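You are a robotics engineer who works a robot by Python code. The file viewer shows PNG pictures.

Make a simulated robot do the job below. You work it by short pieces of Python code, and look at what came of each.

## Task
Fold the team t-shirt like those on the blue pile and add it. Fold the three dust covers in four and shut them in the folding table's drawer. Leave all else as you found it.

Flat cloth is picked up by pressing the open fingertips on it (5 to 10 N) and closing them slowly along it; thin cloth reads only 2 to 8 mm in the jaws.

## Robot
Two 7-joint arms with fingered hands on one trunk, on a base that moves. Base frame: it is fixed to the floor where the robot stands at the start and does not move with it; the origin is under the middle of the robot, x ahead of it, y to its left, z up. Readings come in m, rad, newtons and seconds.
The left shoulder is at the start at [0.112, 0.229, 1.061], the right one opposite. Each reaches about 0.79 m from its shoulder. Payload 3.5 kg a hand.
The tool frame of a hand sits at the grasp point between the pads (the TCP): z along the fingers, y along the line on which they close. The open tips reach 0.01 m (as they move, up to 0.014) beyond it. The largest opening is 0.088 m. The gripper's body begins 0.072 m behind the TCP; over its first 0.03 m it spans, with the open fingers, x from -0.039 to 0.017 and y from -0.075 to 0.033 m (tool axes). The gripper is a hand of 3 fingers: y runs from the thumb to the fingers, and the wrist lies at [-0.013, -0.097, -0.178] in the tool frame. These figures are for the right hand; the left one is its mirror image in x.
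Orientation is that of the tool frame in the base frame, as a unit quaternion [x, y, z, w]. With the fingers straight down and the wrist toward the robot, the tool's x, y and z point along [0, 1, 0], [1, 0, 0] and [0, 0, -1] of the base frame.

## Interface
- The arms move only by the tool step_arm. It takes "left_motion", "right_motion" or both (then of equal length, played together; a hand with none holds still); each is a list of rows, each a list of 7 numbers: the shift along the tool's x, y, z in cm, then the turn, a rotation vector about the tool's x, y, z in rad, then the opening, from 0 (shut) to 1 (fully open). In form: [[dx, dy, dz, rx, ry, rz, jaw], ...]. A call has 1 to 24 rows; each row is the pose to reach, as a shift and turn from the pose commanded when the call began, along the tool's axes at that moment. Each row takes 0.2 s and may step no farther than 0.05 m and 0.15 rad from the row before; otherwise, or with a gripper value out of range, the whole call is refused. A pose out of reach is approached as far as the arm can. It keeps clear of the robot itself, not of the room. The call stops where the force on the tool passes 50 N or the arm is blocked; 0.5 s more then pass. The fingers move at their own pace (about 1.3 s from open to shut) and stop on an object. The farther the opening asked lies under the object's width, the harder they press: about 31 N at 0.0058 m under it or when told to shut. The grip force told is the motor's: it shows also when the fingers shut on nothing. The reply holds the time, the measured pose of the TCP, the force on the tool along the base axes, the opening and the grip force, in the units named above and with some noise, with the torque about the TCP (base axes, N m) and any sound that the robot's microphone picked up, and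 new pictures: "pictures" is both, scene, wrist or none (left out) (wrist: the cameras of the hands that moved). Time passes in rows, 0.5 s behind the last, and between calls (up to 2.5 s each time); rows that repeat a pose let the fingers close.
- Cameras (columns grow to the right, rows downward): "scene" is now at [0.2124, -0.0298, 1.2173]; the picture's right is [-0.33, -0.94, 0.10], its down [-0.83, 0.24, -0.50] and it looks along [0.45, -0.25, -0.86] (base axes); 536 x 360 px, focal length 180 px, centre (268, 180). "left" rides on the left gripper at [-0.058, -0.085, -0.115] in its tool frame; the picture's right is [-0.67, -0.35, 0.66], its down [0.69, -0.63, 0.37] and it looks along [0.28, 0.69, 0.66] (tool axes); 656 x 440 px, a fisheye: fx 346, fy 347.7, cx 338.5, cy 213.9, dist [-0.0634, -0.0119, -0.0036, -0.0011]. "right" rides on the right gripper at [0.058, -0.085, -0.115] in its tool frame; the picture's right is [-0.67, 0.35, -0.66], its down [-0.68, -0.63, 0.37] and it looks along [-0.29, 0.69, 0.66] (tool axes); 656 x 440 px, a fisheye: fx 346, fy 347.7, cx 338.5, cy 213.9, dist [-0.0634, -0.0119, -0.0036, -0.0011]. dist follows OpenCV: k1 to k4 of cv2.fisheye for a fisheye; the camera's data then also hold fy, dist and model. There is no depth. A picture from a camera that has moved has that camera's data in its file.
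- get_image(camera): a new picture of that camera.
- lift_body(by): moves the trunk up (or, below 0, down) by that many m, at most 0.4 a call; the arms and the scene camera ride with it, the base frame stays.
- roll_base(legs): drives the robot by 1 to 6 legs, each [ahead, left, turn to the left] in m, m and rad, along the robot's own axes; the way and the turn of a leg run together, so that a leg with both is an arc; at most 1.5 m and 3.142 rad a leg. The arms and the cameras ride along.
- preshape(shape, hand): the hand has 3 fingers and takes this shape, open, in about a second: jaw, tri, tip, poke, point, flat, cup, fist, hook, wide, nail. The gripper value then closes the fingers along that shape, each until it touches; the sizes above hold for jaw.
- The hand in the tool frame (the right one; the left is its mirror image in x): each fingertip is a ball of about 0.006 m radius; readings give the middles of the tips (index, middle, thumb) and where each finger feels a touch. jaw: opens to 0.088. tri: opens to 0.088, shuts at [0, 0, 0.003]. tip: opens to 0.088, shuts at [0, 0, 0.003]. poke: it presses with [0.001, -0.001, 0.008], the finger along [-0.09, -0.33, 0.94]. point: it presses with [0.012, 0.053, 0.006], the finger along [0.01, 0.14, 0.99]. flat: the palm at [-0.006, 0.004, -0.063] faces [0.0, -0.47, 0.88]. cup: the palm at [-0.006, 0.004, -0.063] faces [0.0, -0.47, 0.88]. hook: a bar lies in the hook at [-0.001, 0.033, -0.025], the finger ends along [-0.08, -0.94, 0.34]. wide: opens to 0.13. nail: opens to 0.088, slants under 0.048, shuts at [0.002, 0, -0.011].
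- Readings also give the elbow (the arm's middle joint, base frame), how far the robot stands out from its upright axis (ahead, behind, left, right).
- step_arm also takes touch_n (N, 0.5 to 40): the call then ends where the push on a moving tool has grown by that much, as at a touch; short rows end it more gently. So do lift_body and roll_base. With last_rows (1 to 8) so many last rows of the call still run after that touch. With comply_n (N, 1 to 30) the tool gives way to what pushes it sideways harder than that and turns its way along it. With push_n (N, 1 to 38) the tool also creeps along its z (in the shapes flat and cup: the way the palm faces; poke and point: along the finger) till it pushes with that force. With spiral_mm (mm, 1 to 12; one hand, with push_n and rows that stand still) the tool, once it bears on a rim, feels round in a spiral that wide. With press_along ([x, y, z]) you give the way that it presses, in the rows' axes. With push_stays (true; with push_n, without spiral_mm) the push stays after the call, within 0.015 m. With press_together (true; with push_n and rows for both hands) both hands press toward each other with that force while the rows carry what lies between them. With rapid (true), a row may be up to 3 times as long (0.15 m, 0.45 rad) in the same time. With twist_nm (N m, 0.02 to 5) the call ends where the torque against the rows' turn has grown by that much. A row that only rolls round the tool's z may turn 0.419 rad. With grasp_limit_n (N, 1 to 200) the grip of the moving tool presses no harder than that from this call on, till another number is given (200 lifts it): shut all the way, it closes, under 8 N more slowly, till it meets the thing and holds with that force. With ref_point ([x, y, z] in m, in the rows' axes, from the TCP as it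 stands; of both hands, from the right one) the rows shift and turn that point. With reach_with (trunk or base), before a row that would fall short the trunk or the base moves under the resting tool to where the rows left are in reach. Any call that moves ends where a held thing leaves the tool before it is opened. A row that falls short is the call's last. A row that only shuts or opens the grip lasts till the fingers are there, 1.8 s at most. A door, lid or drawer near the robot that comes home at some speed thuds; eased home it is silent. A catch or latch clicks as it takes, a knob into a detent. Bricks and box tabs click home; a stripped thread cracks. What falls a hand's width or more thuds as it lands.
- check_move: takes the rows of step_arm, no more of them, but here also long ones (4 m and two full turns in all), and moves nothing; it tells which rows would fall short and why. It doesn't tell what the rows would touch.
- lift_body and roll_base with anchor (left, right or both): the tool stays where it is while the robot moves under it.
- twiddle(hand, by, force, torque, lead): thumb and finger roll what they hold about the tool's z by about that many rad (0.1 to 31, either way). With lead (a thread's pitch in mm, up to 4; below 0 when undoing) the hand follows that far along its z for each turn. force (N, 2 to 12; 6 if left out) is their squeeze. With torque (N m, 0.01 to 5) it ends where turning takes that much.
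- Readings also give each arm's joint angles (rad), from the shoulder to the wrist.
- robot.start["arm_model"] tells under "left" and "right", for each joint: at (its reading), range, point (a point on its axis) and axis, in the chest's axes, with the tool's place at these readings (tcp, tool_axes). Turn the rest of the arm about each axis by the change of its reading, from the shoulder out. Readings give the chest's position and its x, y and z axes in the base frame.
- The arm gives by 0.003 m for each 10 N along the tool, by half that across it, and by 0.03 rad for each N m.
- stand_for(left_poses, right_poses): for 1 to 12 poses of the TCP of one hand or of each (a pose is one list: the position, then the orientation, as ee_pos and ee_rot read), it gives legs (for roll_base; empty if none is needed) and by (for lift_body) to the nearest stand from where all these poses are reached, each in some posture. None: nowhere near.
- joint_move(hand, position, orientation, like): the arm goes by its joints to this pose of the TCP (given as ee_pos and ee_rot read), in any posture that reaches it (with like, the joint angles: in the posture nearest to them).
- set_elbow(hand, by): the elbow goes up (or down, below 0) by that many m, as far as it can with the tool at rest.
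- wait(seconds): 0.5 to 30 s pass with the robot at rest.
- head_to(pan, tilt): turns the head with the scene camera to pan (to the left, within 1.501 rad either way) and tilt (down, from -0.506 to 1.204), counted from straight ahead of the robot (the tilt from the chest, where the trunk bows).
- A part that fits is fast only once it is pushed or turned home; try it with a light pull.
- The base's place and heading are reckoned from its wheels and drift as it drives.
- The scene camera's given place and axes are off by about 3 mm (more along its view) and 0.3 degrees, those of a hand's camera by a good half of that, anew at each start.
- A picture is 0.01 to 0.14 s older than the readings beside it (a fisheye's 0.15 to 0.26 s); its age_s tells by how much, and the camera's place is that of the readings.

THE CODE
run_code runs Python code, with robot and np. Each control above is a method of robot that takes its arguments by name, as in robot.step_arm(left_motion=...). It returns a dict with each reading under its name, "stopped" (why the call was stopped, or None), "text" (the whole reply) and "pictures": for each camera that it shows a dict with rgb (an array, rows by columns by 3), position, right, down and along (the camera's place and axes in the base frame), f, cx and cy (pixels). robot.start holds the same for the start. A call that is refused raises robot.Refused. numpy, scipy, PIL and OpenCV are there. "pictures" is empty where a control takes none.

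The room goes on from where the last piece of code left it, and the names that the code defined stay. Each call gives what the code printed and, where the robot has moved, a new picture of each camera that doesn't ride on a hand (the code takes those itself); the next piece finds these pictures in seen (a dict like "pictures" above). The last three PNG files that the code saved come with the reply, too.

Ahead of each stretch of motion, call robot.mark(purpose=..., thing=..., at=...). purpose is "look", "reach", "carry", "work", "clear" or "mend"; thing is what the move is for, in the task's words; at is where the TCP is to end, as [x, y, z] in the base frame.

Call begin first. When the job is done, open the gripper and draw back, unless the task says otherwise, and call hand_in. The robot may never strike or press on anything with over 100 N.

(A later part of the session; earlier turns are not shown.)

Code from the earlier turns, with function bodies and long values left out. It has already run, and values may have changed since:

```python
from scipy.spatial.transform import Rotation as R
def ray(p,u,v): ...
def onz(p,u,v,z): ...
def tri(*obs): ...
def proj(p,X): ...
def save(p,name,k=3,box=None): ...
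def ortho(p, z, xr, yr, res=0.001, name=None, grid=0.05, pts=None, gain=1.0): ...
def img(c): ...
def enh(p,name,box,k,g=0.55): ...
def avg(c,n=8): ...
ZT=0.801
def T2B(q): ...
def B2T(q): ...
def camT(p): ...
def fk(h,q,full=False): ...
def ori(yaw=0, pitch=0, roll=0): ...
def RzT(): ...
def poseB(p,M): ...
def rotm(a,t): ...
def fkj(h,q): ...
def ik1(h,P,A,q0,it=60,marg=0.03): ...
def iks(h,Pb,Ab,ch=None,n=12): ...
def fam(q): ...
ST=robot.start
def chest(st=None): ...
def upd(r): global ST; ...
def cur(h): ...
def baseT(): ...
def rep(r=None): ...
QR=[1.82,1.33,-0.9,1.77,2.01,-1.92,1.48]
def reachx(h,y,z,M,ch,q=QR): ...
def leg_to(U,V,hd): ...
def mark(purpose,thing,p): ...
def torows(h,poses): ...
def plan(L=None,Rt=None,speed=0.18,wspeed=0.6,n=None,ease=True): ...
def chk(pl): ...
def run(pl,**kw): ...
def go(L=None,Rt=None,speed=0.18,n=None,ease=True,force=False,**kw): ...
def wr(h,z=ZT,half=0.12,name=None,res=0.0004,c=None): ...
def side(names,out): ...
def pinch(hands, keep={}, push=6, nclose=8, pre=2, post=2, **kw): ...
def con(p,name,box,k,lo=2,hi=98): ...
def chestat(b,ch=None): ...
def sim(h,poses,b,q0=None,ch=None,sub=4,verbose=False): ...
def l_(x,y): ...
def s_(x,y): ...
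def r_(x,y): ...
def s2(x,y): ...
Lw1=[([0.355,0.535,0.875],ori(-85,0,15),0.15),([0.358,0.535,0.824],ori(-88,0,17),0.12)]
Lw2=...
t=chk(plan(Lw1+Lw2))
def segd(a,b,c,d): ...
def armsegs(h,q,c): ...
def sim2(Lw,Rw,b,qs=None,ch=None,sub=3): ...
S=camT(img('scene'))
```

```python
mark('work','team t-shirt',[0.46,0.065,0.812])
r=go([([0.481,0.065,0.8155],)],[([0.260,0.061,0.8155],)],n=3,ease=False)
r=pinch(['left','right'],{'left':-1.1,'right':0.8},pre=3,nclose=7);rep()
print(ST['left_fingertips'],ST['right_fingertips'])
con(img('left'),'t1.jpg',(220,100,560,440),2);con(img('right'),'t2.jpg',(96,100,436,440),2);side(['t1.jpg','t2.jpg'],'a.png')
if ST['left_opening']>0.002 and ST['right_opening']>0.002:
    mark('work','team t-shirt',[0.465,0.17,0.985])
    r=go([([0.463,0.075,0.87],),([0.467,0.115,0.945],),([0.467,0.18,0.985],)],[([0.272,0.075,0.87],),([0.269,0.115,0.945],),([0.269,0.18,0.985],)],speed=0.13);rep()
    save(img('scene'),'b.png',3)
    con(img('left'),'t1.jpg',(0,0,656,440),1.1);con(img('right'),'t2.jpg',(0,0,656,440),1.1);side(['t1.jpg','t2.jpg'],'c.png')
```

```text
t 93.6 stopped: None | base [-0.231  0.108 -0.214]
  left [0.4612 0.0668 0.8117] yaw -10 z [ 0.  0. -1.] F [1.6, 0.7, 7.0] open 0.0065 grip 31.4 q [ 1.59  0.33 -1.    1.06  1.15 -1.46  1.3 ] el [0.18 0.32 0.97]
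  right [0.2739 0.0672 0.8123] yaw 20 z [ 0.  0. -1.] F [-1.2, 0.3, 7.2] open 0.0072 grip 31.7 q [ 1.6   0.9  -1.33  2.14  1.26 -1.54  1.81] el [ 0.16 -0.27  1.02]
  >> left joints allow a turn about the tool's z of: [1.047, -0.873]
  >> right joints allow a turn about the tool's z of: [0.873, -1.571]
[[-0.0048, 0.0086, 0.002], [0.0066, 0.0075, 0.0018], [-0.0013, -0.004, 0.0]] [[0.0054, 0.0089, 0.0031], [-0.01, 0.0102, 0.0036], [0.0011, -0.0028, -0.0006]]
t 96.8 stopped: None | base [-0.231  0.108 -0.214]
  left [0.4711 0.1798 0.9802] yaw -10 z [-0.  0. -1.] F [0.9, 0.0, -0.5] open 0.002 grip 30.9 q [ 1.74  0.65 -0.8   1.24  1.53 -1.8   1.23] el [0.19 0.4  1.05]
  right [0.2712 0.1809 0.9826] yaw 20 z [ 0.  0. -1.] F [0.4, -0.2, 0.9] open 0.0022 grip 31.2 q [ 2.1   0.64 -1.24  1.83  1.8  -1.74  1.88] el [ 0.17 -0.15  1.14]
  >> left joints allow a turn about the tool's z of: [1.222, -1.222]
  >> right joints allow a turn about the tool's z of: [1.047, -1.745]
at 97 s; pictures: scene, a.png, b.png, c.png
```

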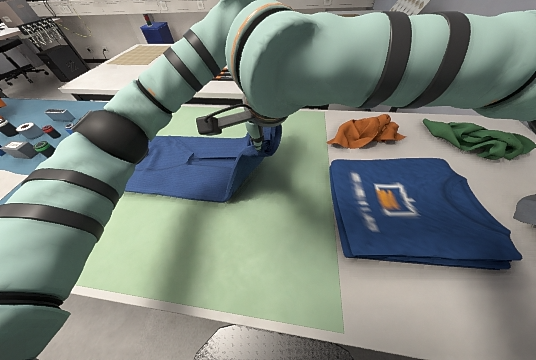

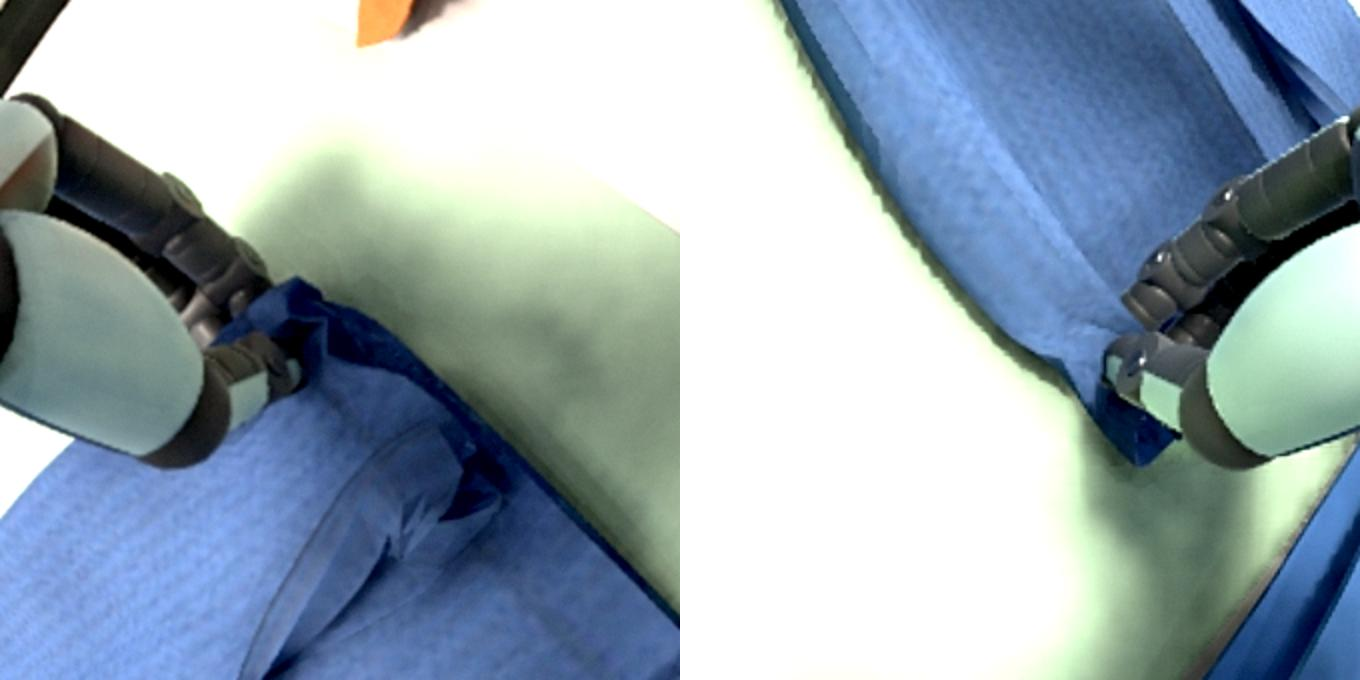

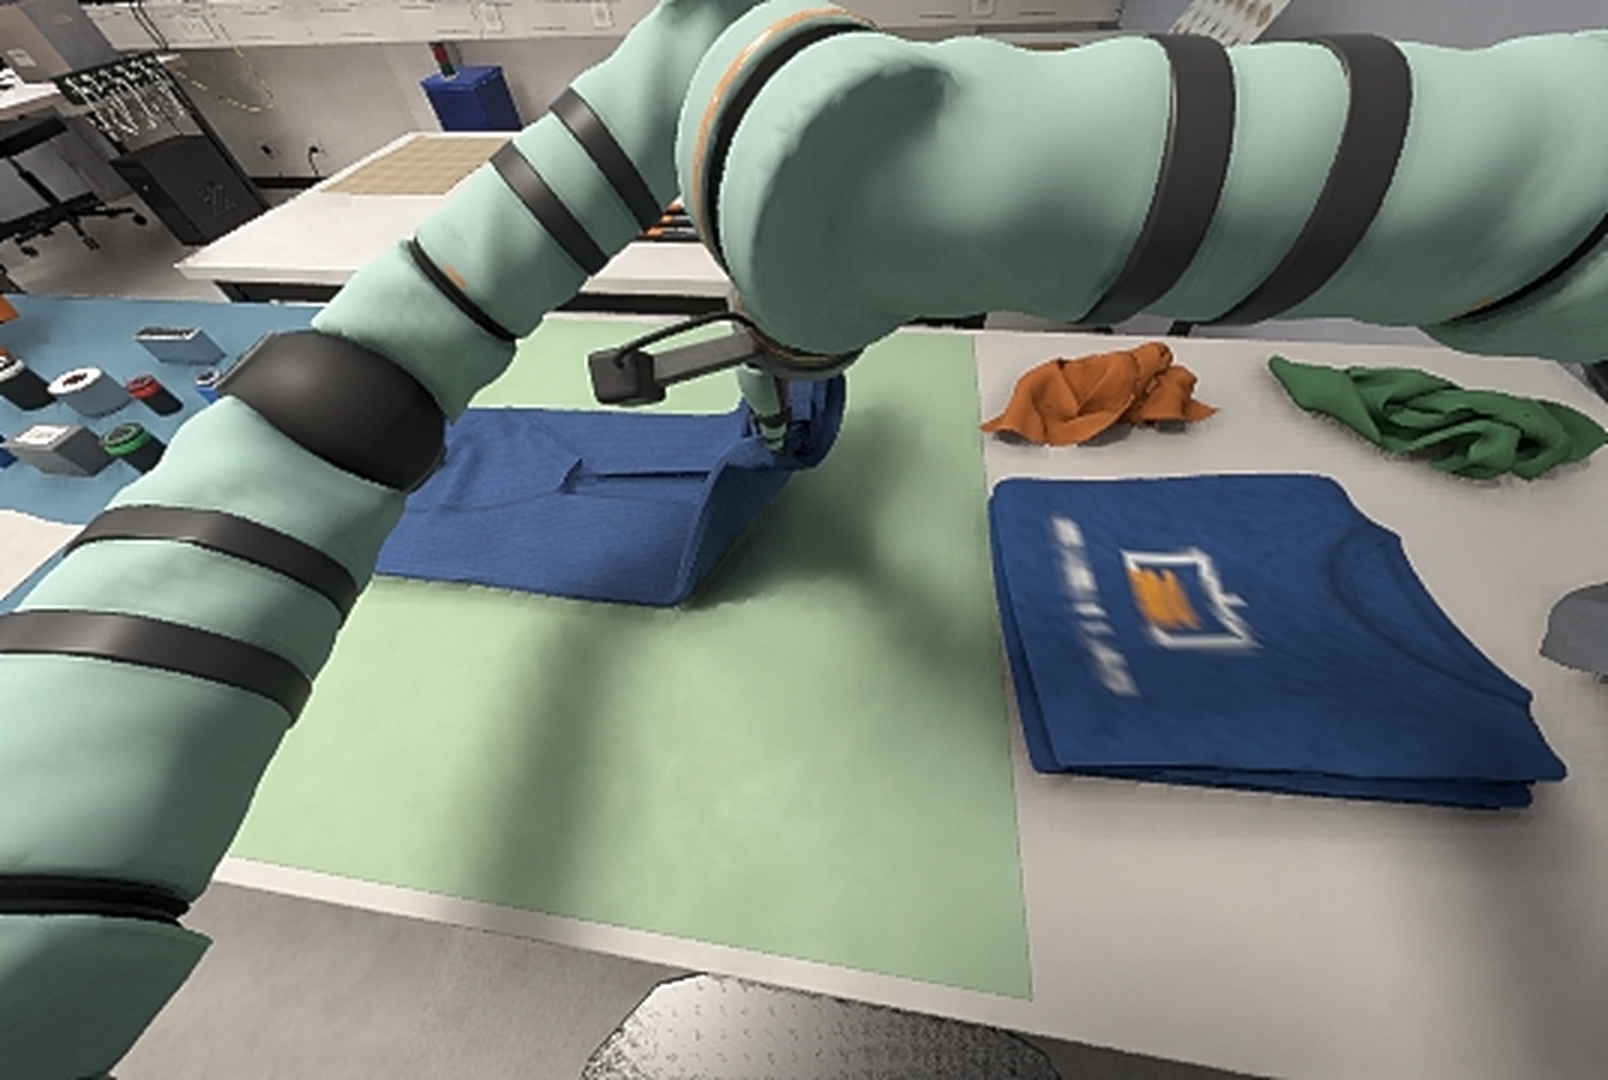

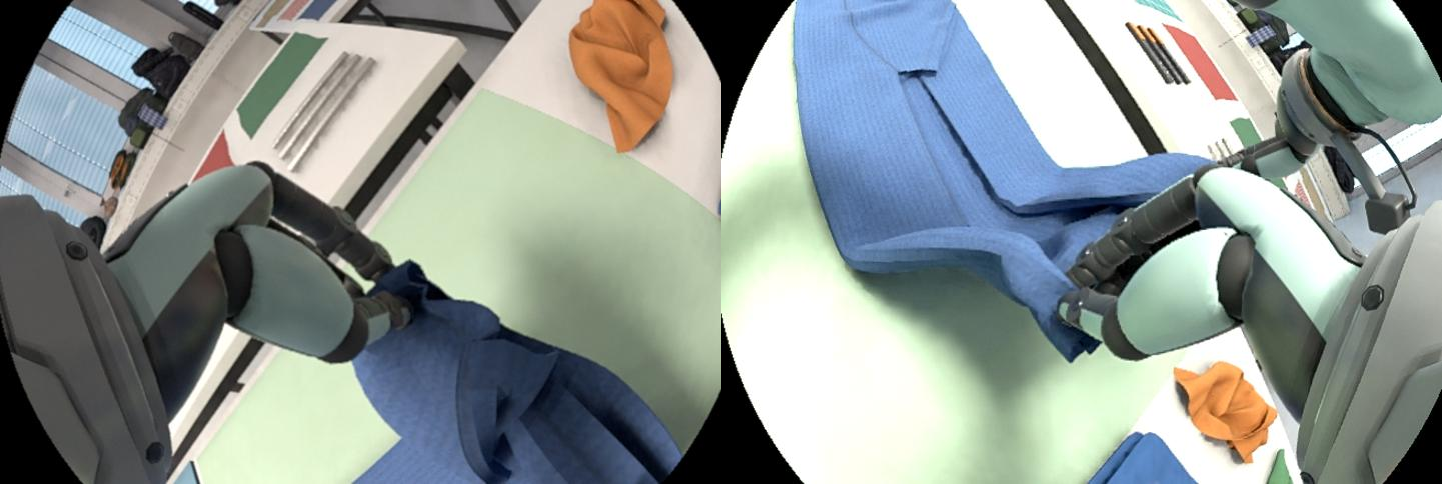

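```python
mark('work','team t-shirt',[0.478,0.61,0.97])
r=go([([0.479,0.225,0.985],)],[([0.260,0.225,0.985],)],speed=0.12)
r=upd(robot.roll_base(legs=[leg_to(-0.231,0.108+0.375,0)]));rep()
save(img('scene'),'b.png',2.5)
con(img('left'),'t1.jpg',(0,0,656,440),1.1);con(img('right'),'t2.jpg',(0,0,656,440),1.1);side(['t1.jpg','t2.jpg'],'c.png')
ortho(camT(img('scene')),ZT+0.006,(0.1,0.6),(-0.05,0.85),res=0.0008,name='a.png')
```

```text
t 101.4 stopped: None | base [-0.229  0.482 -0.787]
  left [0.4794 0.59   0.9846] yaw -11 z [ 0.    0.01 -1.  ] F [-1.3, 0.6, 0.0] open 0.0003 grip 30.6 q [ 1.71  0.73 -0.76  1.25  1.56 -1.79  1.15] el [0.19 0.79 1.05]
  right [0.2593 0.5896 0.9833] yaw 19 z [ 0.  0. -1.] F [0.9, 0.6, -0.6] open 0.0022 grip 31.3 q [ 2.16  0.52 -1.26  1.74  1.81 -1.75  1.92] el [0.17 0.26 1.15]
at 102 s; pictures: scene, b.png, c.png, a.png
```

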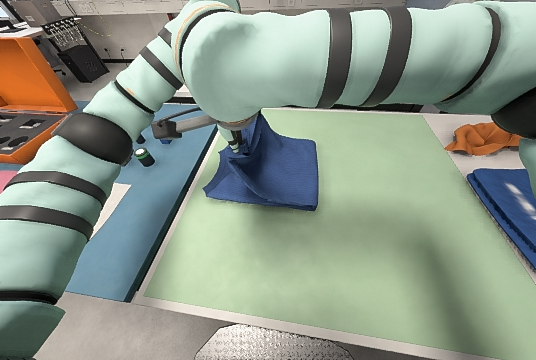

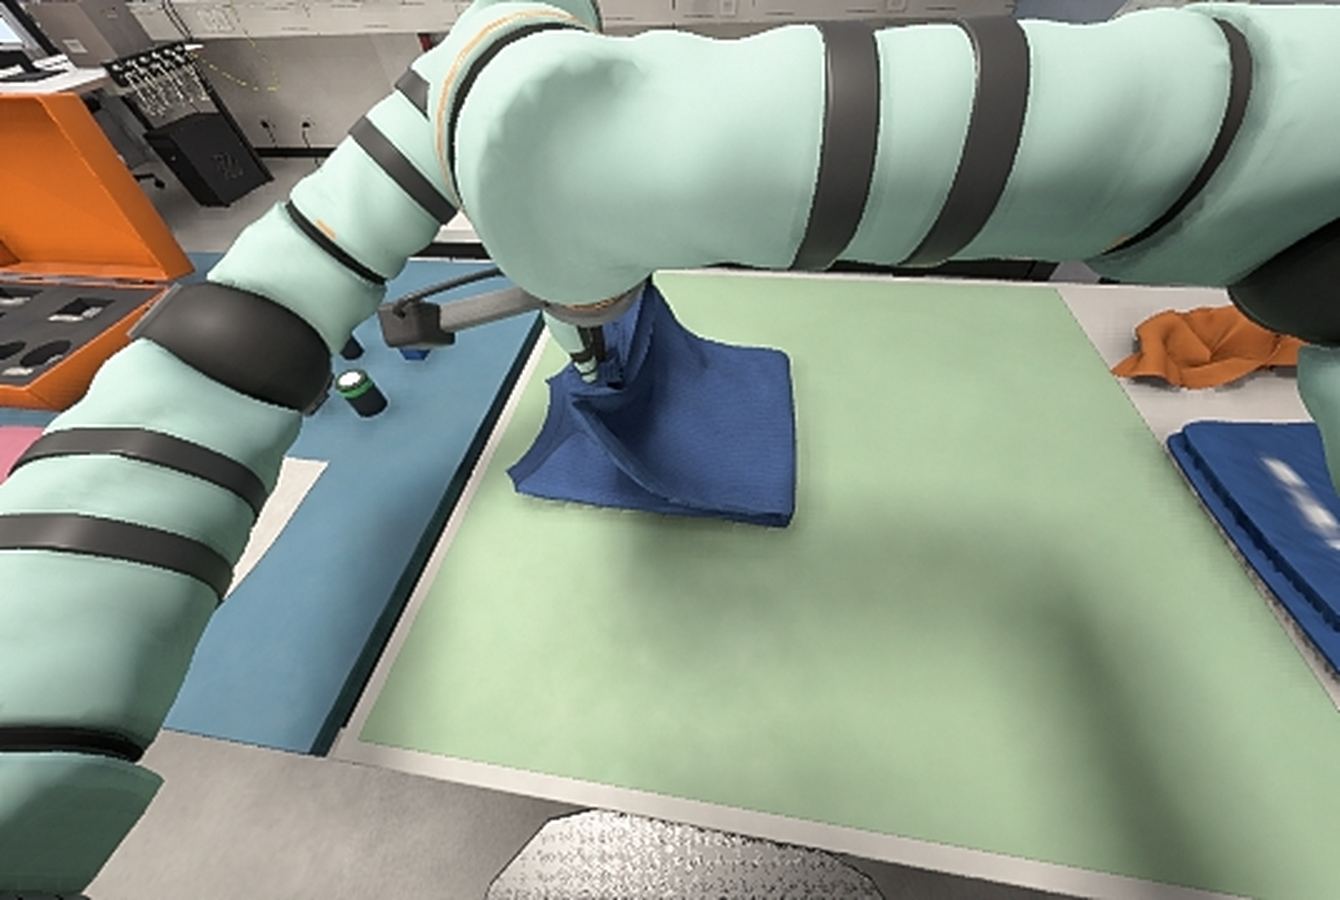

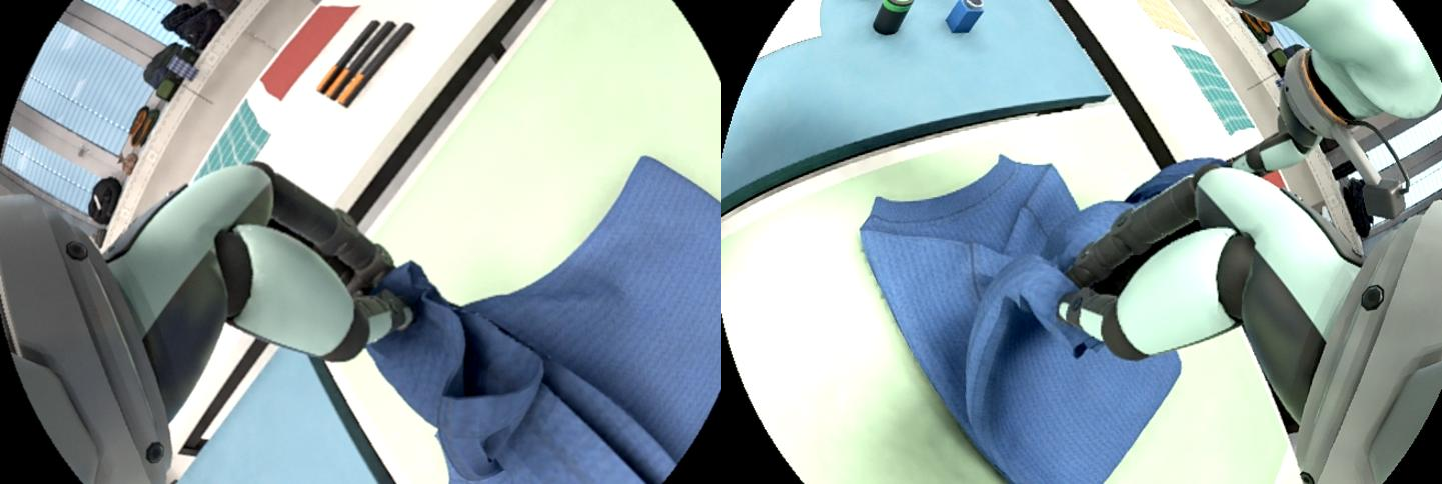

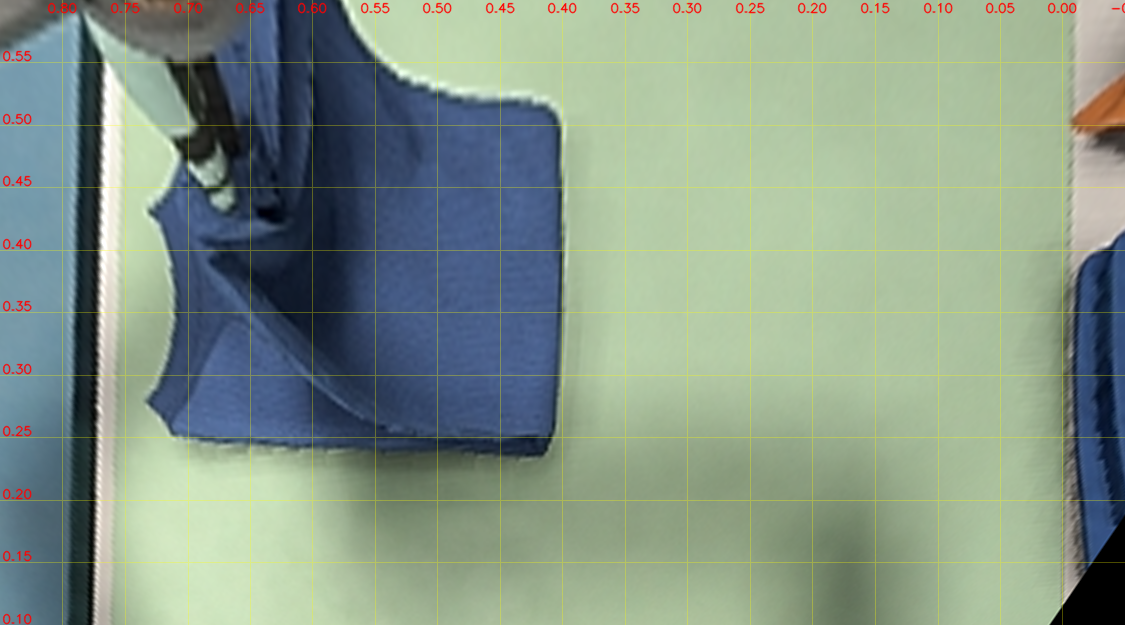

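```python
b=baseT();qs={h:np.array(ST[h+'_joint angles']) for h in('left','right')}
for (yl,pl,yr,pr) in((-10,0,20,0),(-20,10,30,0),(-25,15,40,0),(-30,20,45,0)):
    Lw=[([0.479,0.50,1.06],ori(yl,pl)),([0.479,0.40,1.10],ori(yl,pl)),([0.479,0.45,1.075],ori(yl,pl)),([0.479,0.57,0.96],ori(-10)),([0.479,0.68,0.84],ori(-10))]
    Rw=[([0.26,0.50,1.06],ori(yr,pr)),([0.26,0.40,1.10],ori(yr,pr)),([0.26,0.45,1.075],ori(yr,pr)),([0.26,0.57,0.96],ori(25)),([0.26,0.68,0.84],ori(20))]
    print(yl,pl,yr,pr,sim2(Lw,Rw,b,qs)[:3],chk(plan(Lw,Rw,speed=0.2))[:300])
```

```text
-10 0 20 0 (0.074, -0.037, 1.05) left hand would fall short: row 6, 7 (row 6: the arm is stretched; short by 0.018 m and 0.0 rad; another posture of the arm reaches the last pose; with reach_with the robot looks for a place from which the rows are in reach)
-20 10 30 0 (0.0, 0.029, 0.96) every row is in reach
-25 15 40 0 (0.0, 0.028, 0.96) every row is in reach
-30 20 45 0 (0.0, 0.028, 0.96) every row is in reach
at 102 s; pictures: scene
```

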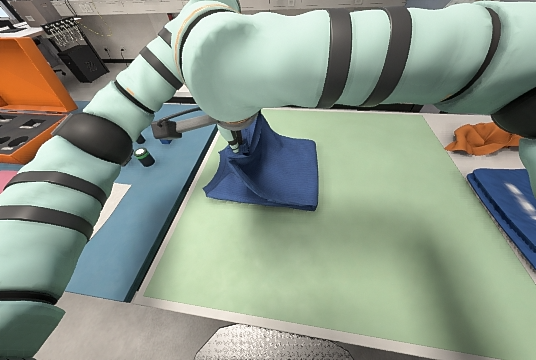

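```python
mark('work','team t-shirt',[0.479,0.40,1.10])
ML=ori(-24,13);MR=ori(36)
r=go([([0.479,0.50,1.06],ML),([0.479,0.395,1.10],ML)],[([0.26,0.50,1.06],MR),([0.26,0.395,1.10],MR)],speed=0.14);rep()
save(img('scene'),'b.png',2.5)
con(img('left'),'t1.jpg',(0,0,656,440),1.1);con(img('right'),'t2.jpg',(0,0,656,440),1.1);side(['t1.jpg','t2.jpg'],'c.png')
ortho(camT(img('scene')),ZT+0.006,(0.1,0.6),(-0.05,0.85),res=0.0008,name='a.png')
```

```text
t 105.1 stopped: None | base [-0.229  0.482 -0.787]
  left [0.4788 0.3954 1.1007] yaw -24 z [ 0.21 -0.1  -0.97] F [-1.4, 1.3, -0.4] open 0.0003 grip 30.9 q [ 2.06  0.32 -0.74  0.81  1.37 -1.55  0.92] el [0.18 0.65 1.12]
  right [0.261  0.3963 1.1008] yaw 36 z [-0. -0. -1.] F [0.8, 0.2, 0.4] open 0.002 grip 31.3 q [ 2.04  1.13 -0.91  1.91  2.23 -1.79  1.26] el [0.11 0.08 1.16]
  >> left joints allow a turn about the tool's z of: [0.524, -0.524]
  >> right joints allow a turn about the tool's z of: [1.571, -1.222]
at 106 s; pictures: scene, b.png, c.png, a.png
```

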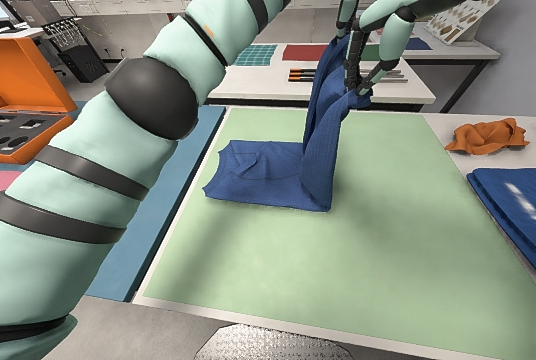

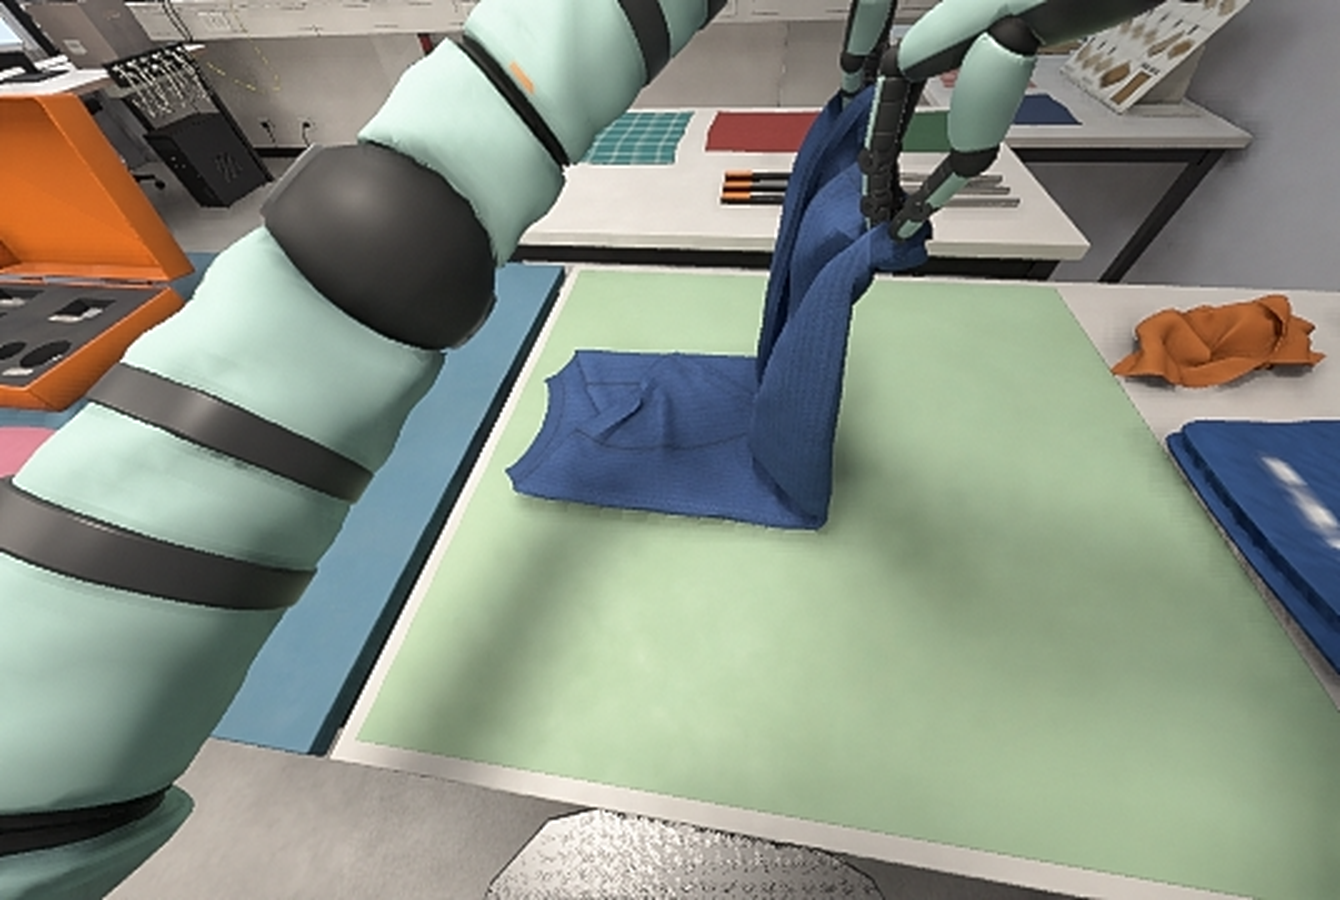

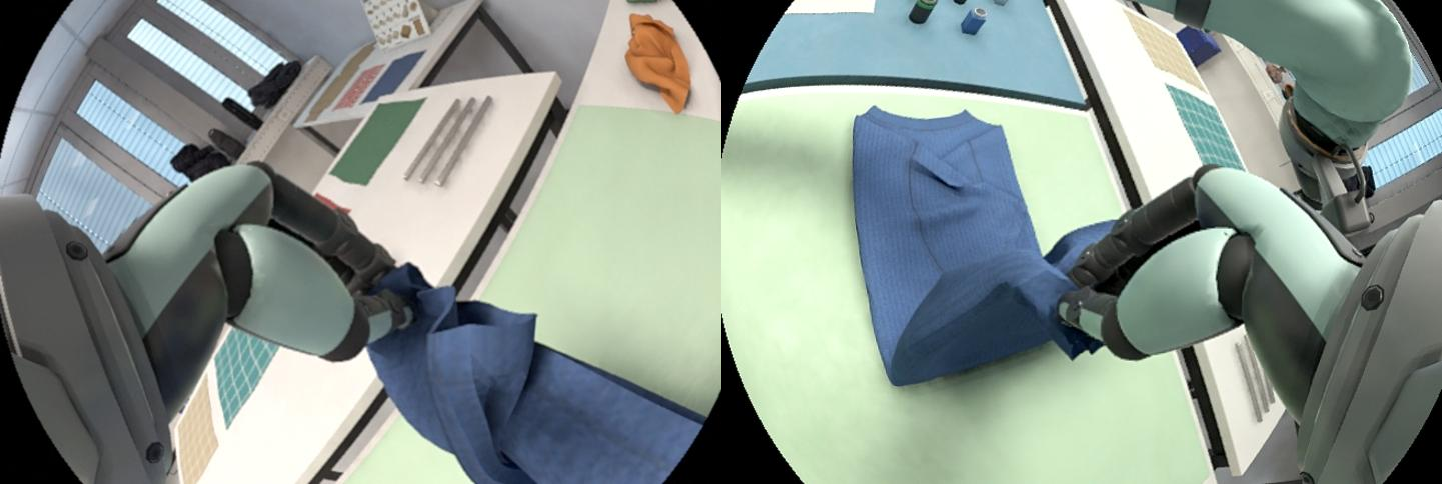

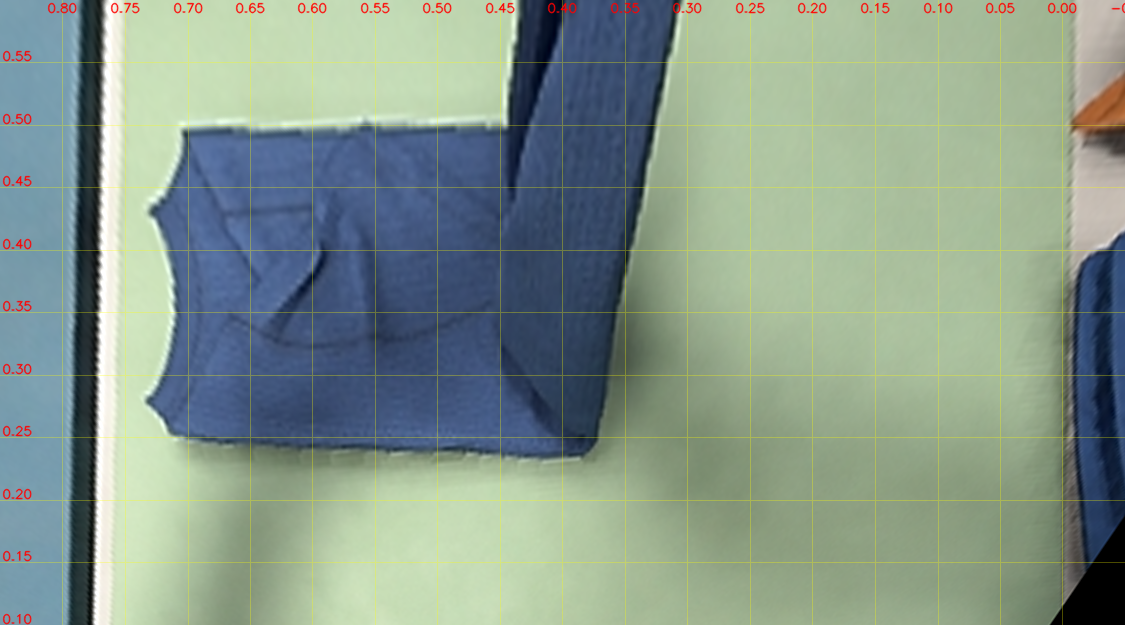

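```python
mark('work','team t-shirt',[0.479,0.675,0.84])
r=go([([0.479,0.46,1.045],ML),([0.48,0.57,0.94],ori(-12,3)),([0.481,0.672,0.84],ori(-5))],[([0.26,0.46,1.045],MR),([0.258,0.57,0.94],ori(24)),([0.257,0.672,0.84],ori(18))],speed=0.13);rep()
save(img('scene'),'b.png',4,(130,90,400,260))
con(img('left'),'t1.jpg',(0,0,656,440),1.1);con(img('right'),'t2.jpg',(0,0,656,440),1.1);side(['t1.jpg','t2.jpg'],'c.png')
ortho(camT(img('scene')),ZT+0.012,(0.1,0.6),(0.2,0.85),res=0.0008,name='a.png')
```

```text
t 110.1 stopped: None | base [-0.229  0.482 -0.787]
  left [0.4819 0.6744 0.8405] yaw -5 z [-0. -0. -1.] F [-2.0, -0.3, -0.3] open 0.0002 grip 31.3 q [ 1.35  0.85 -0.76  1.39  1.31 -1.5   1.09] el [0.15 0.86 0.97]
  right [0.2559 0.6756 0.8384] yaw 18 z [ 0.01 -0.01 -1.  ] F [1.0, 0.0, 0.1] open 0.0019 grip 31.3 q [ 1.94  0.14 -1.4   1.48  1.45 -1.65  1.99] el [0.18 0.35 1.05]
  >> left joints allow a turn about the tool's z of: [1.222, -1.047]
  >> right joints allow a turn about the tool's z of: [0.349, -1.92]
at 110 s; pictures: scene, b.png, c.png, a.png
```

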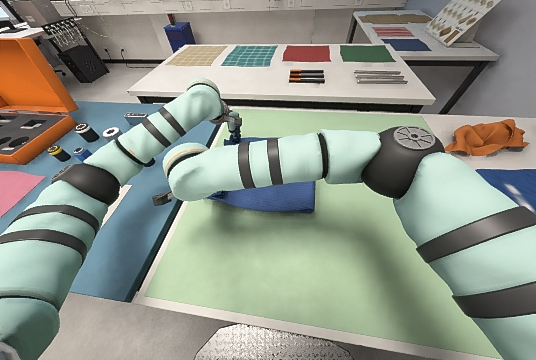

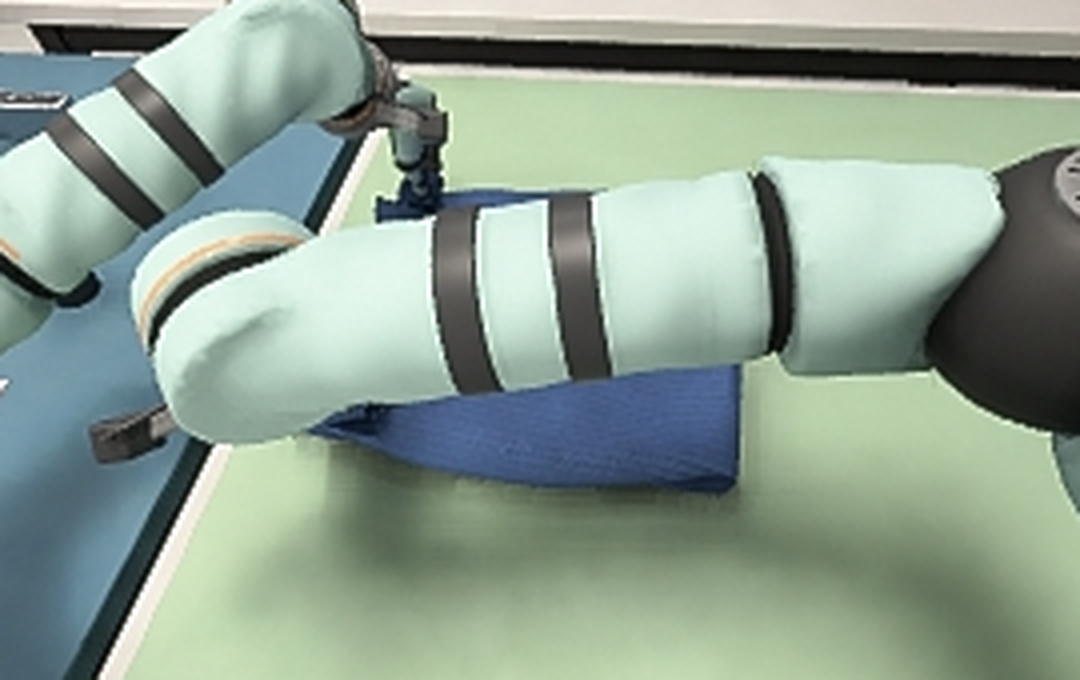

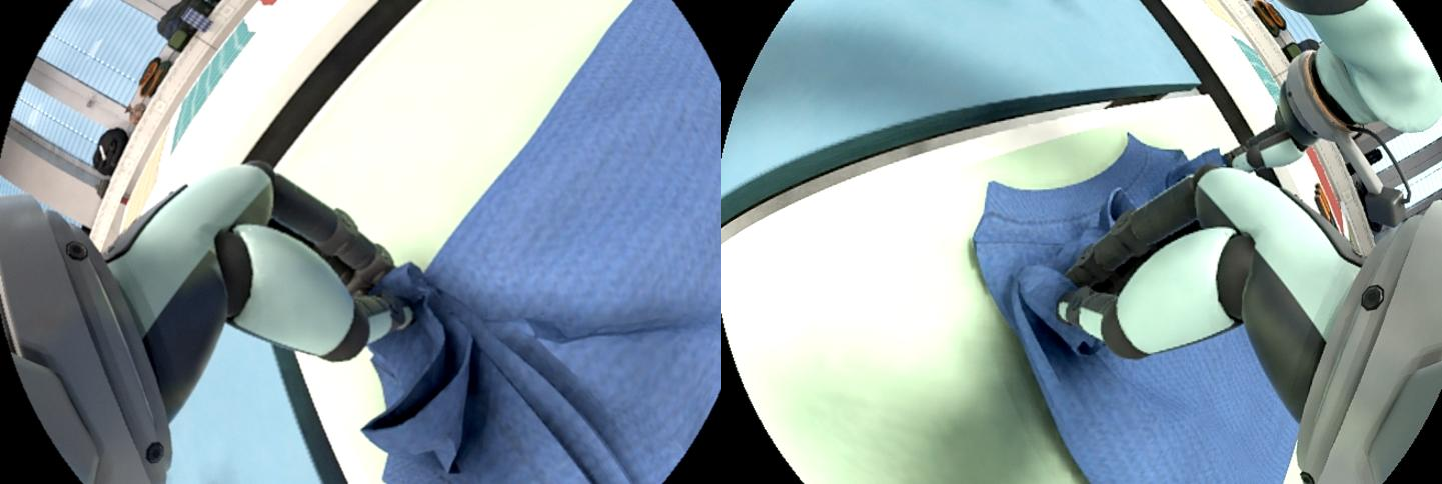

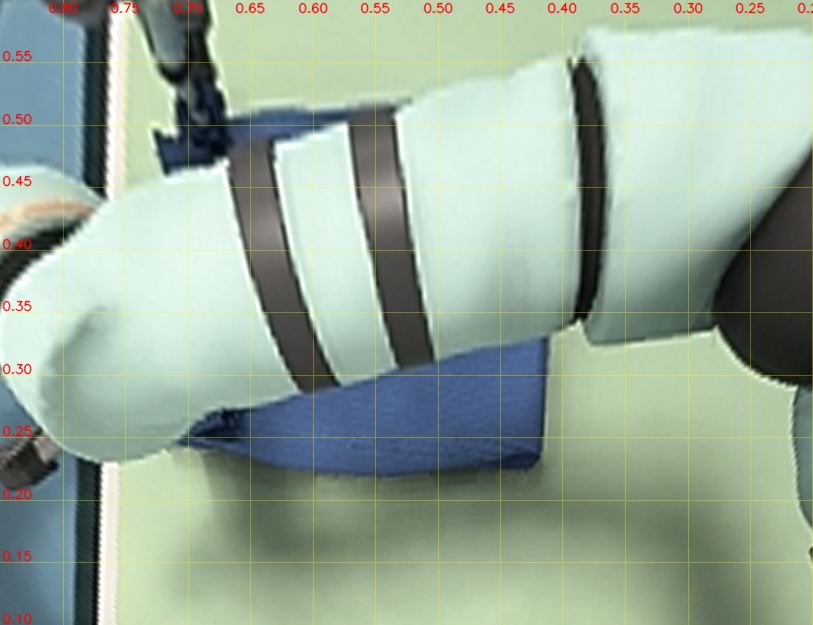

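```python
Rp=camT(img('right'));print('collar pts',onz(Rp,(990-721)/1.1,182/1.1,0.806),onz(Rp,(1128-721)/1.1,133/1.1,0.806))
b=baseT();qs={h:np.array(ST[h+'_joint angles']) for h in('left','right')}
for rl,rr,yr in((-40,-35,20),(-35,-25,25),(-30,-15,25),(-45,-45,10)):
    Lw=[([0.48,0.55,0.96],ori(-12,3)),([0.479,0.40,1.09],ML),([0.479,0.45,1.035],ori(-20,10,rl*0.3)),([0.48,0.54,0.935],ori(-10,3,rl*0.7)),([0.481,0.625,0.842],ori(-5,0,rl))]
    Rw=[([0.26,0.55,0.96],ori(24)),([0.26,0.40,1.09],MR),([0.26,0.45,1.035],ori(32,0,rr*0.3)),([0.26,0.54,0.935],ori(25,0,rr*0.7)),([0.26,0.625,0.842],ori(yr,0,rr))]
    print(rl,rr,sim2(Lw,Rw,b,qs)[:3],chk(plan(Lw,Rw,speed=0.2))[:300])
```

```text
collar pts [0.2797 0.7445 0.806 ] [0.4282 0.7425 0.806 ]
-40 -35 (0.0, 0.038, 0.91) every row is in reach
-35 -25 (0.0, 0.038, 0.92) every row is in reach
-30 -15 (0.0, 0.038, 0.93) every row is in reach
-45 -45 (0.0, 0.011, 0.9) right hand would fall short: row 20, 21 (row 20: the arm would meet the robot's body; short by 0.012 m and 0.035 rad; no clear posture reaches the last pose from here; it does with the base 0.0 m ahead and 0.1 to the left; it does with the tool turned by [0.262, 0.0, 0.0] rad about the base axes; wi
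at 110 s; pictures: scene
```

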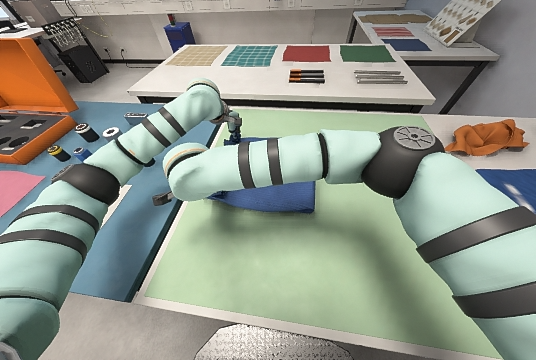

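```python
mark('mend','team t-shirt',[0.481,0.62,0.842])
rl,rr,yr=-35,-25,25
r=go([([0.48,0.55,0.96],ori(-12,3)),([0.479,0.40,1.09],ML)],[([0.26,0.55,0.96],ori(24)),([0.26,0.40,1.09],MR)],speed=0.17)
S=camT(img('scene'));ortho(S,ZT+0.006,(0.1,0.6),(0.2,0.85),res=0.0008,name='t1.jpg')
r=go([([0.479,0.445,1.035],ori(-20,10,rl*0.3)),([0.48,0.535,0.935],ori(-10,3,rl*0.7)),([0.481,0.62,0.842],ori(-5,0,rl))],[([0.262,0.445,1.035],ori(32,0,rr*0.3)),([0.262,0.535,0.935],ori(25,0,rr*0.7)),([0.26,0.62,0.842],ori(yr,0,rr))],speed=0.14);rep()
save(img('scene'),'b.png',4,(130,90,400,260))
con(img('left'),'t3.jpg',(0,0,656,440),1.1);con(img('right'),'t4.jpg',(0,0,656,440),1.1);side(['t3.jpg','t4.jpg'],'c.png')
ortho(camT(img('scene')),ZT+0.012,(0.1,0.6),(0.2,0.85),res=0.0008,name='t2.jpg');side(['t1.jpg','t2.jpg'],'a.png')
```

```text
t 118.0 stopped: None | base [-0.229  0.482 -0.787]
  left [0.4778 0.6234 0.8448] yaw -5 z [-0.06 -0.57 -0.82] F [-0.7, -0.1, -1.6] open 0.0 grip 30.5 q [ 1.17  0.78 -0.48  1.33  1.54 -1.22  0.95] el [0.13 0.86 0.92]
  right [0.2577 0.6178 0.8438] yaw 25 z [ 0.17 -0.38 -0.91] F [0.7, -0.3, 0.1] open 0.0018 grip 30.7 q [ 2.06  0.14 -1.52  1.54  1.62 -1.91  1.91] el [0.17 0.36 1.08]
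  >> left joints allow a turn about the tool's z of: [1.222, -1.571]
  >> right joints allow a turn about the tool's z of: [0.175, -2.094]
at 118 s; pictures: scene, b.png, c.png, a.png
```

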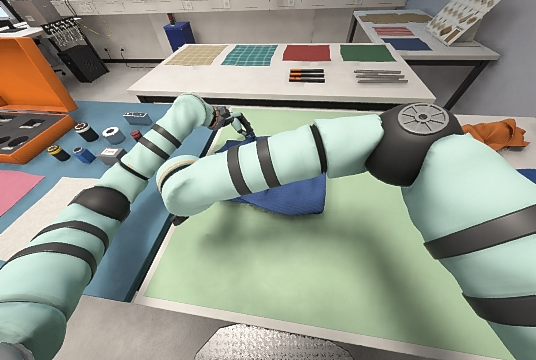

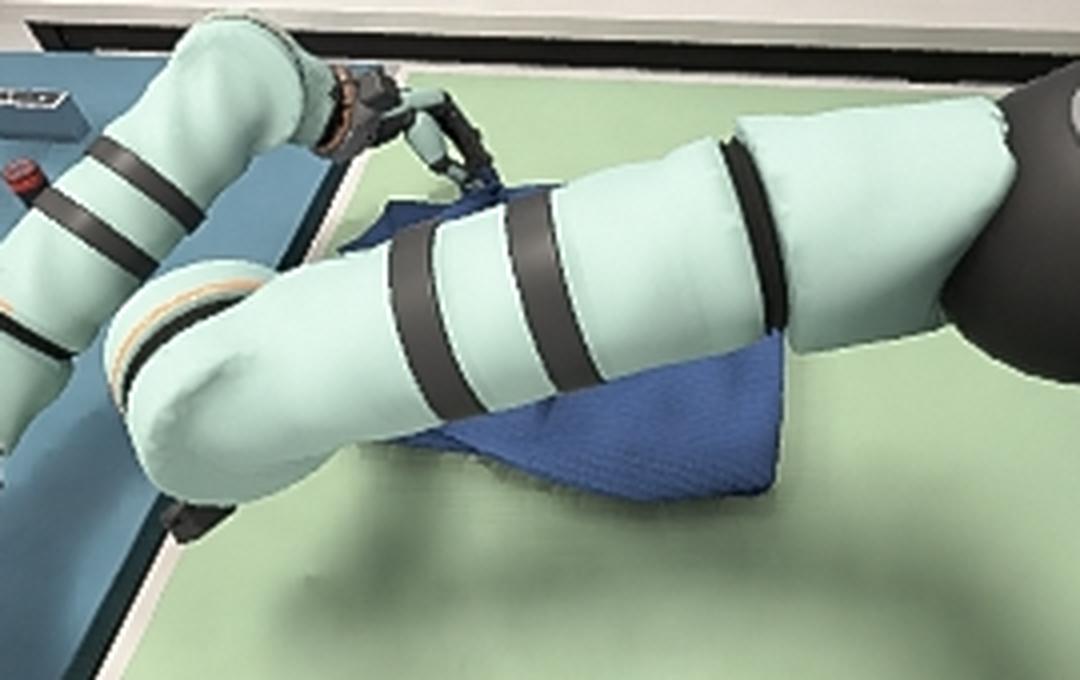

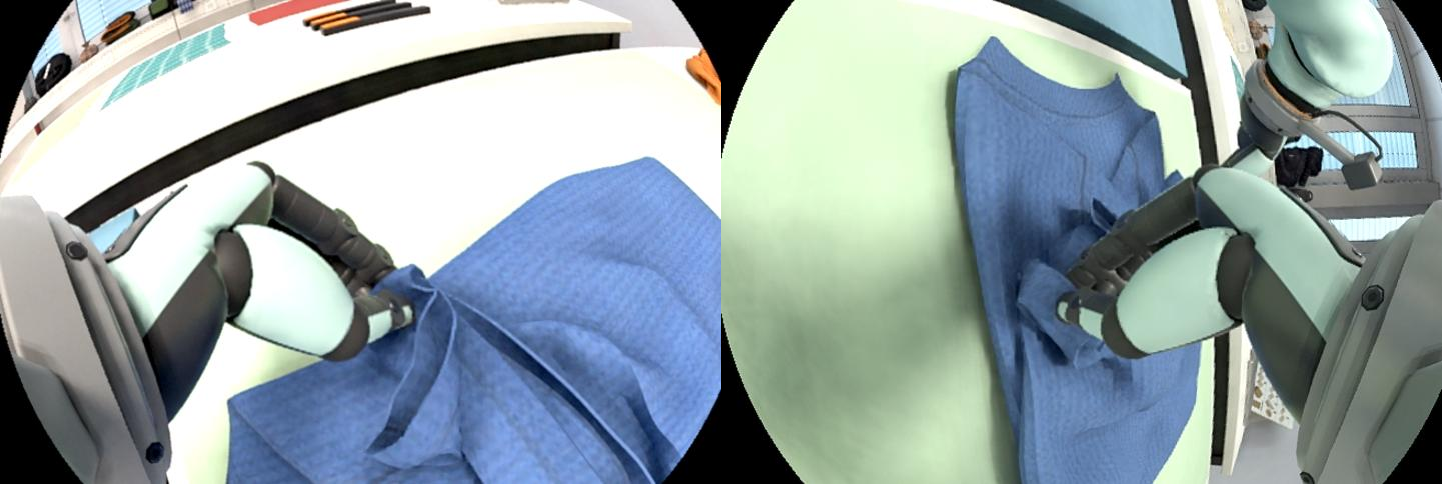

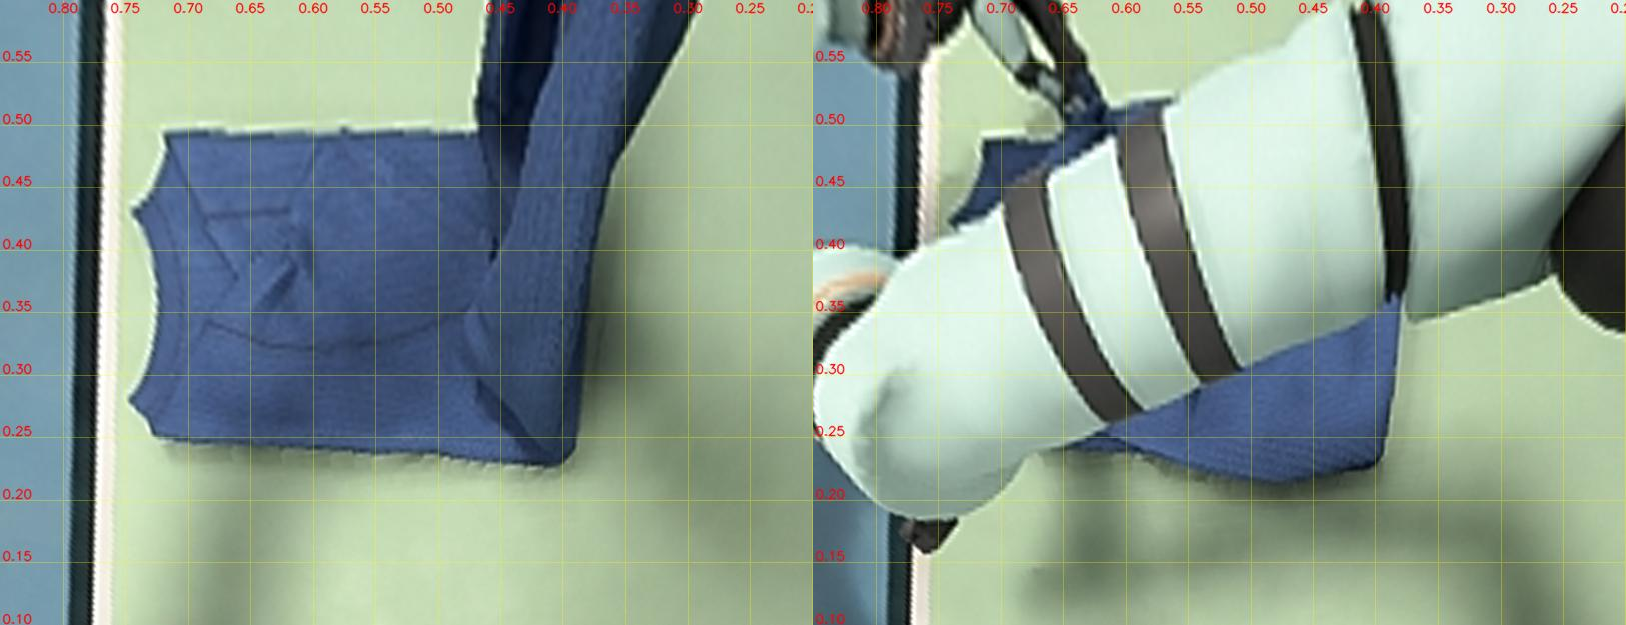

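```python
mark('clear','team t-shirt',[0.45,0.66,0.95])
r=go([([0.484,0.63,0.838],None,0.5)],[([0.255,0.63,0.838],None,0.5)],n=4,ease=False)
r=go([([0.485,0.655,0.875],ori(-8,0,-22),0.6),([0.46,0.66,0.96],ori(-25),0.7)],[([0.255,0.645,0.875],ori(25,0,-15),0.6),([0.26,0.50,0.99],ori(50),0.7)],speed=0.17);rep()
S=camT(avg('scene',4));con(S,'b.png',(170,110,360,240),7);ortho(S,ZT+0.012,(0.1,0.6),(0.2,0.85),res=0.0008,name='a.png')
con(img('left'),'t3.jpg',(0,0,656,440),1.1);con(img('right'),'t4.jpg',(0,0,656,440),1.1);side(['t3.jpg','t4.jpg'],'c.png')
```

```text
t 121.8 stopped: None | base [-0.229  0.482 -0.787]
  left [0.4603 0.6569 0.9614] yaw -25 z [ 0.    0.01 -1.  ] F [-0.1, -0.2, 0.6] open 0.0612 grip 0.1 q [ 1.51  0.9  -0.61  1.4   1.68 -1.71  0.78] el [0.16 0.86 1.02]
  right [0.2601 0.4976 0.9918] yaw 50 z [-0.    0.01 -1.  ] F [-0.1, -0.1, -0.1] open 0.061 grip 0.0 q [ 1.84  0.83 -0.96  1.95  1.88 -1.58  1.14] el [0.17 0.14 1.09]
  >> left joints allow a turn about the tool's z of: [1.047, -2.094]
  >> right joints allow a turn about the tool's z of: [1.92, -1.396]
at 122 s; pictures: scene, b.png, a.png, c.png
```

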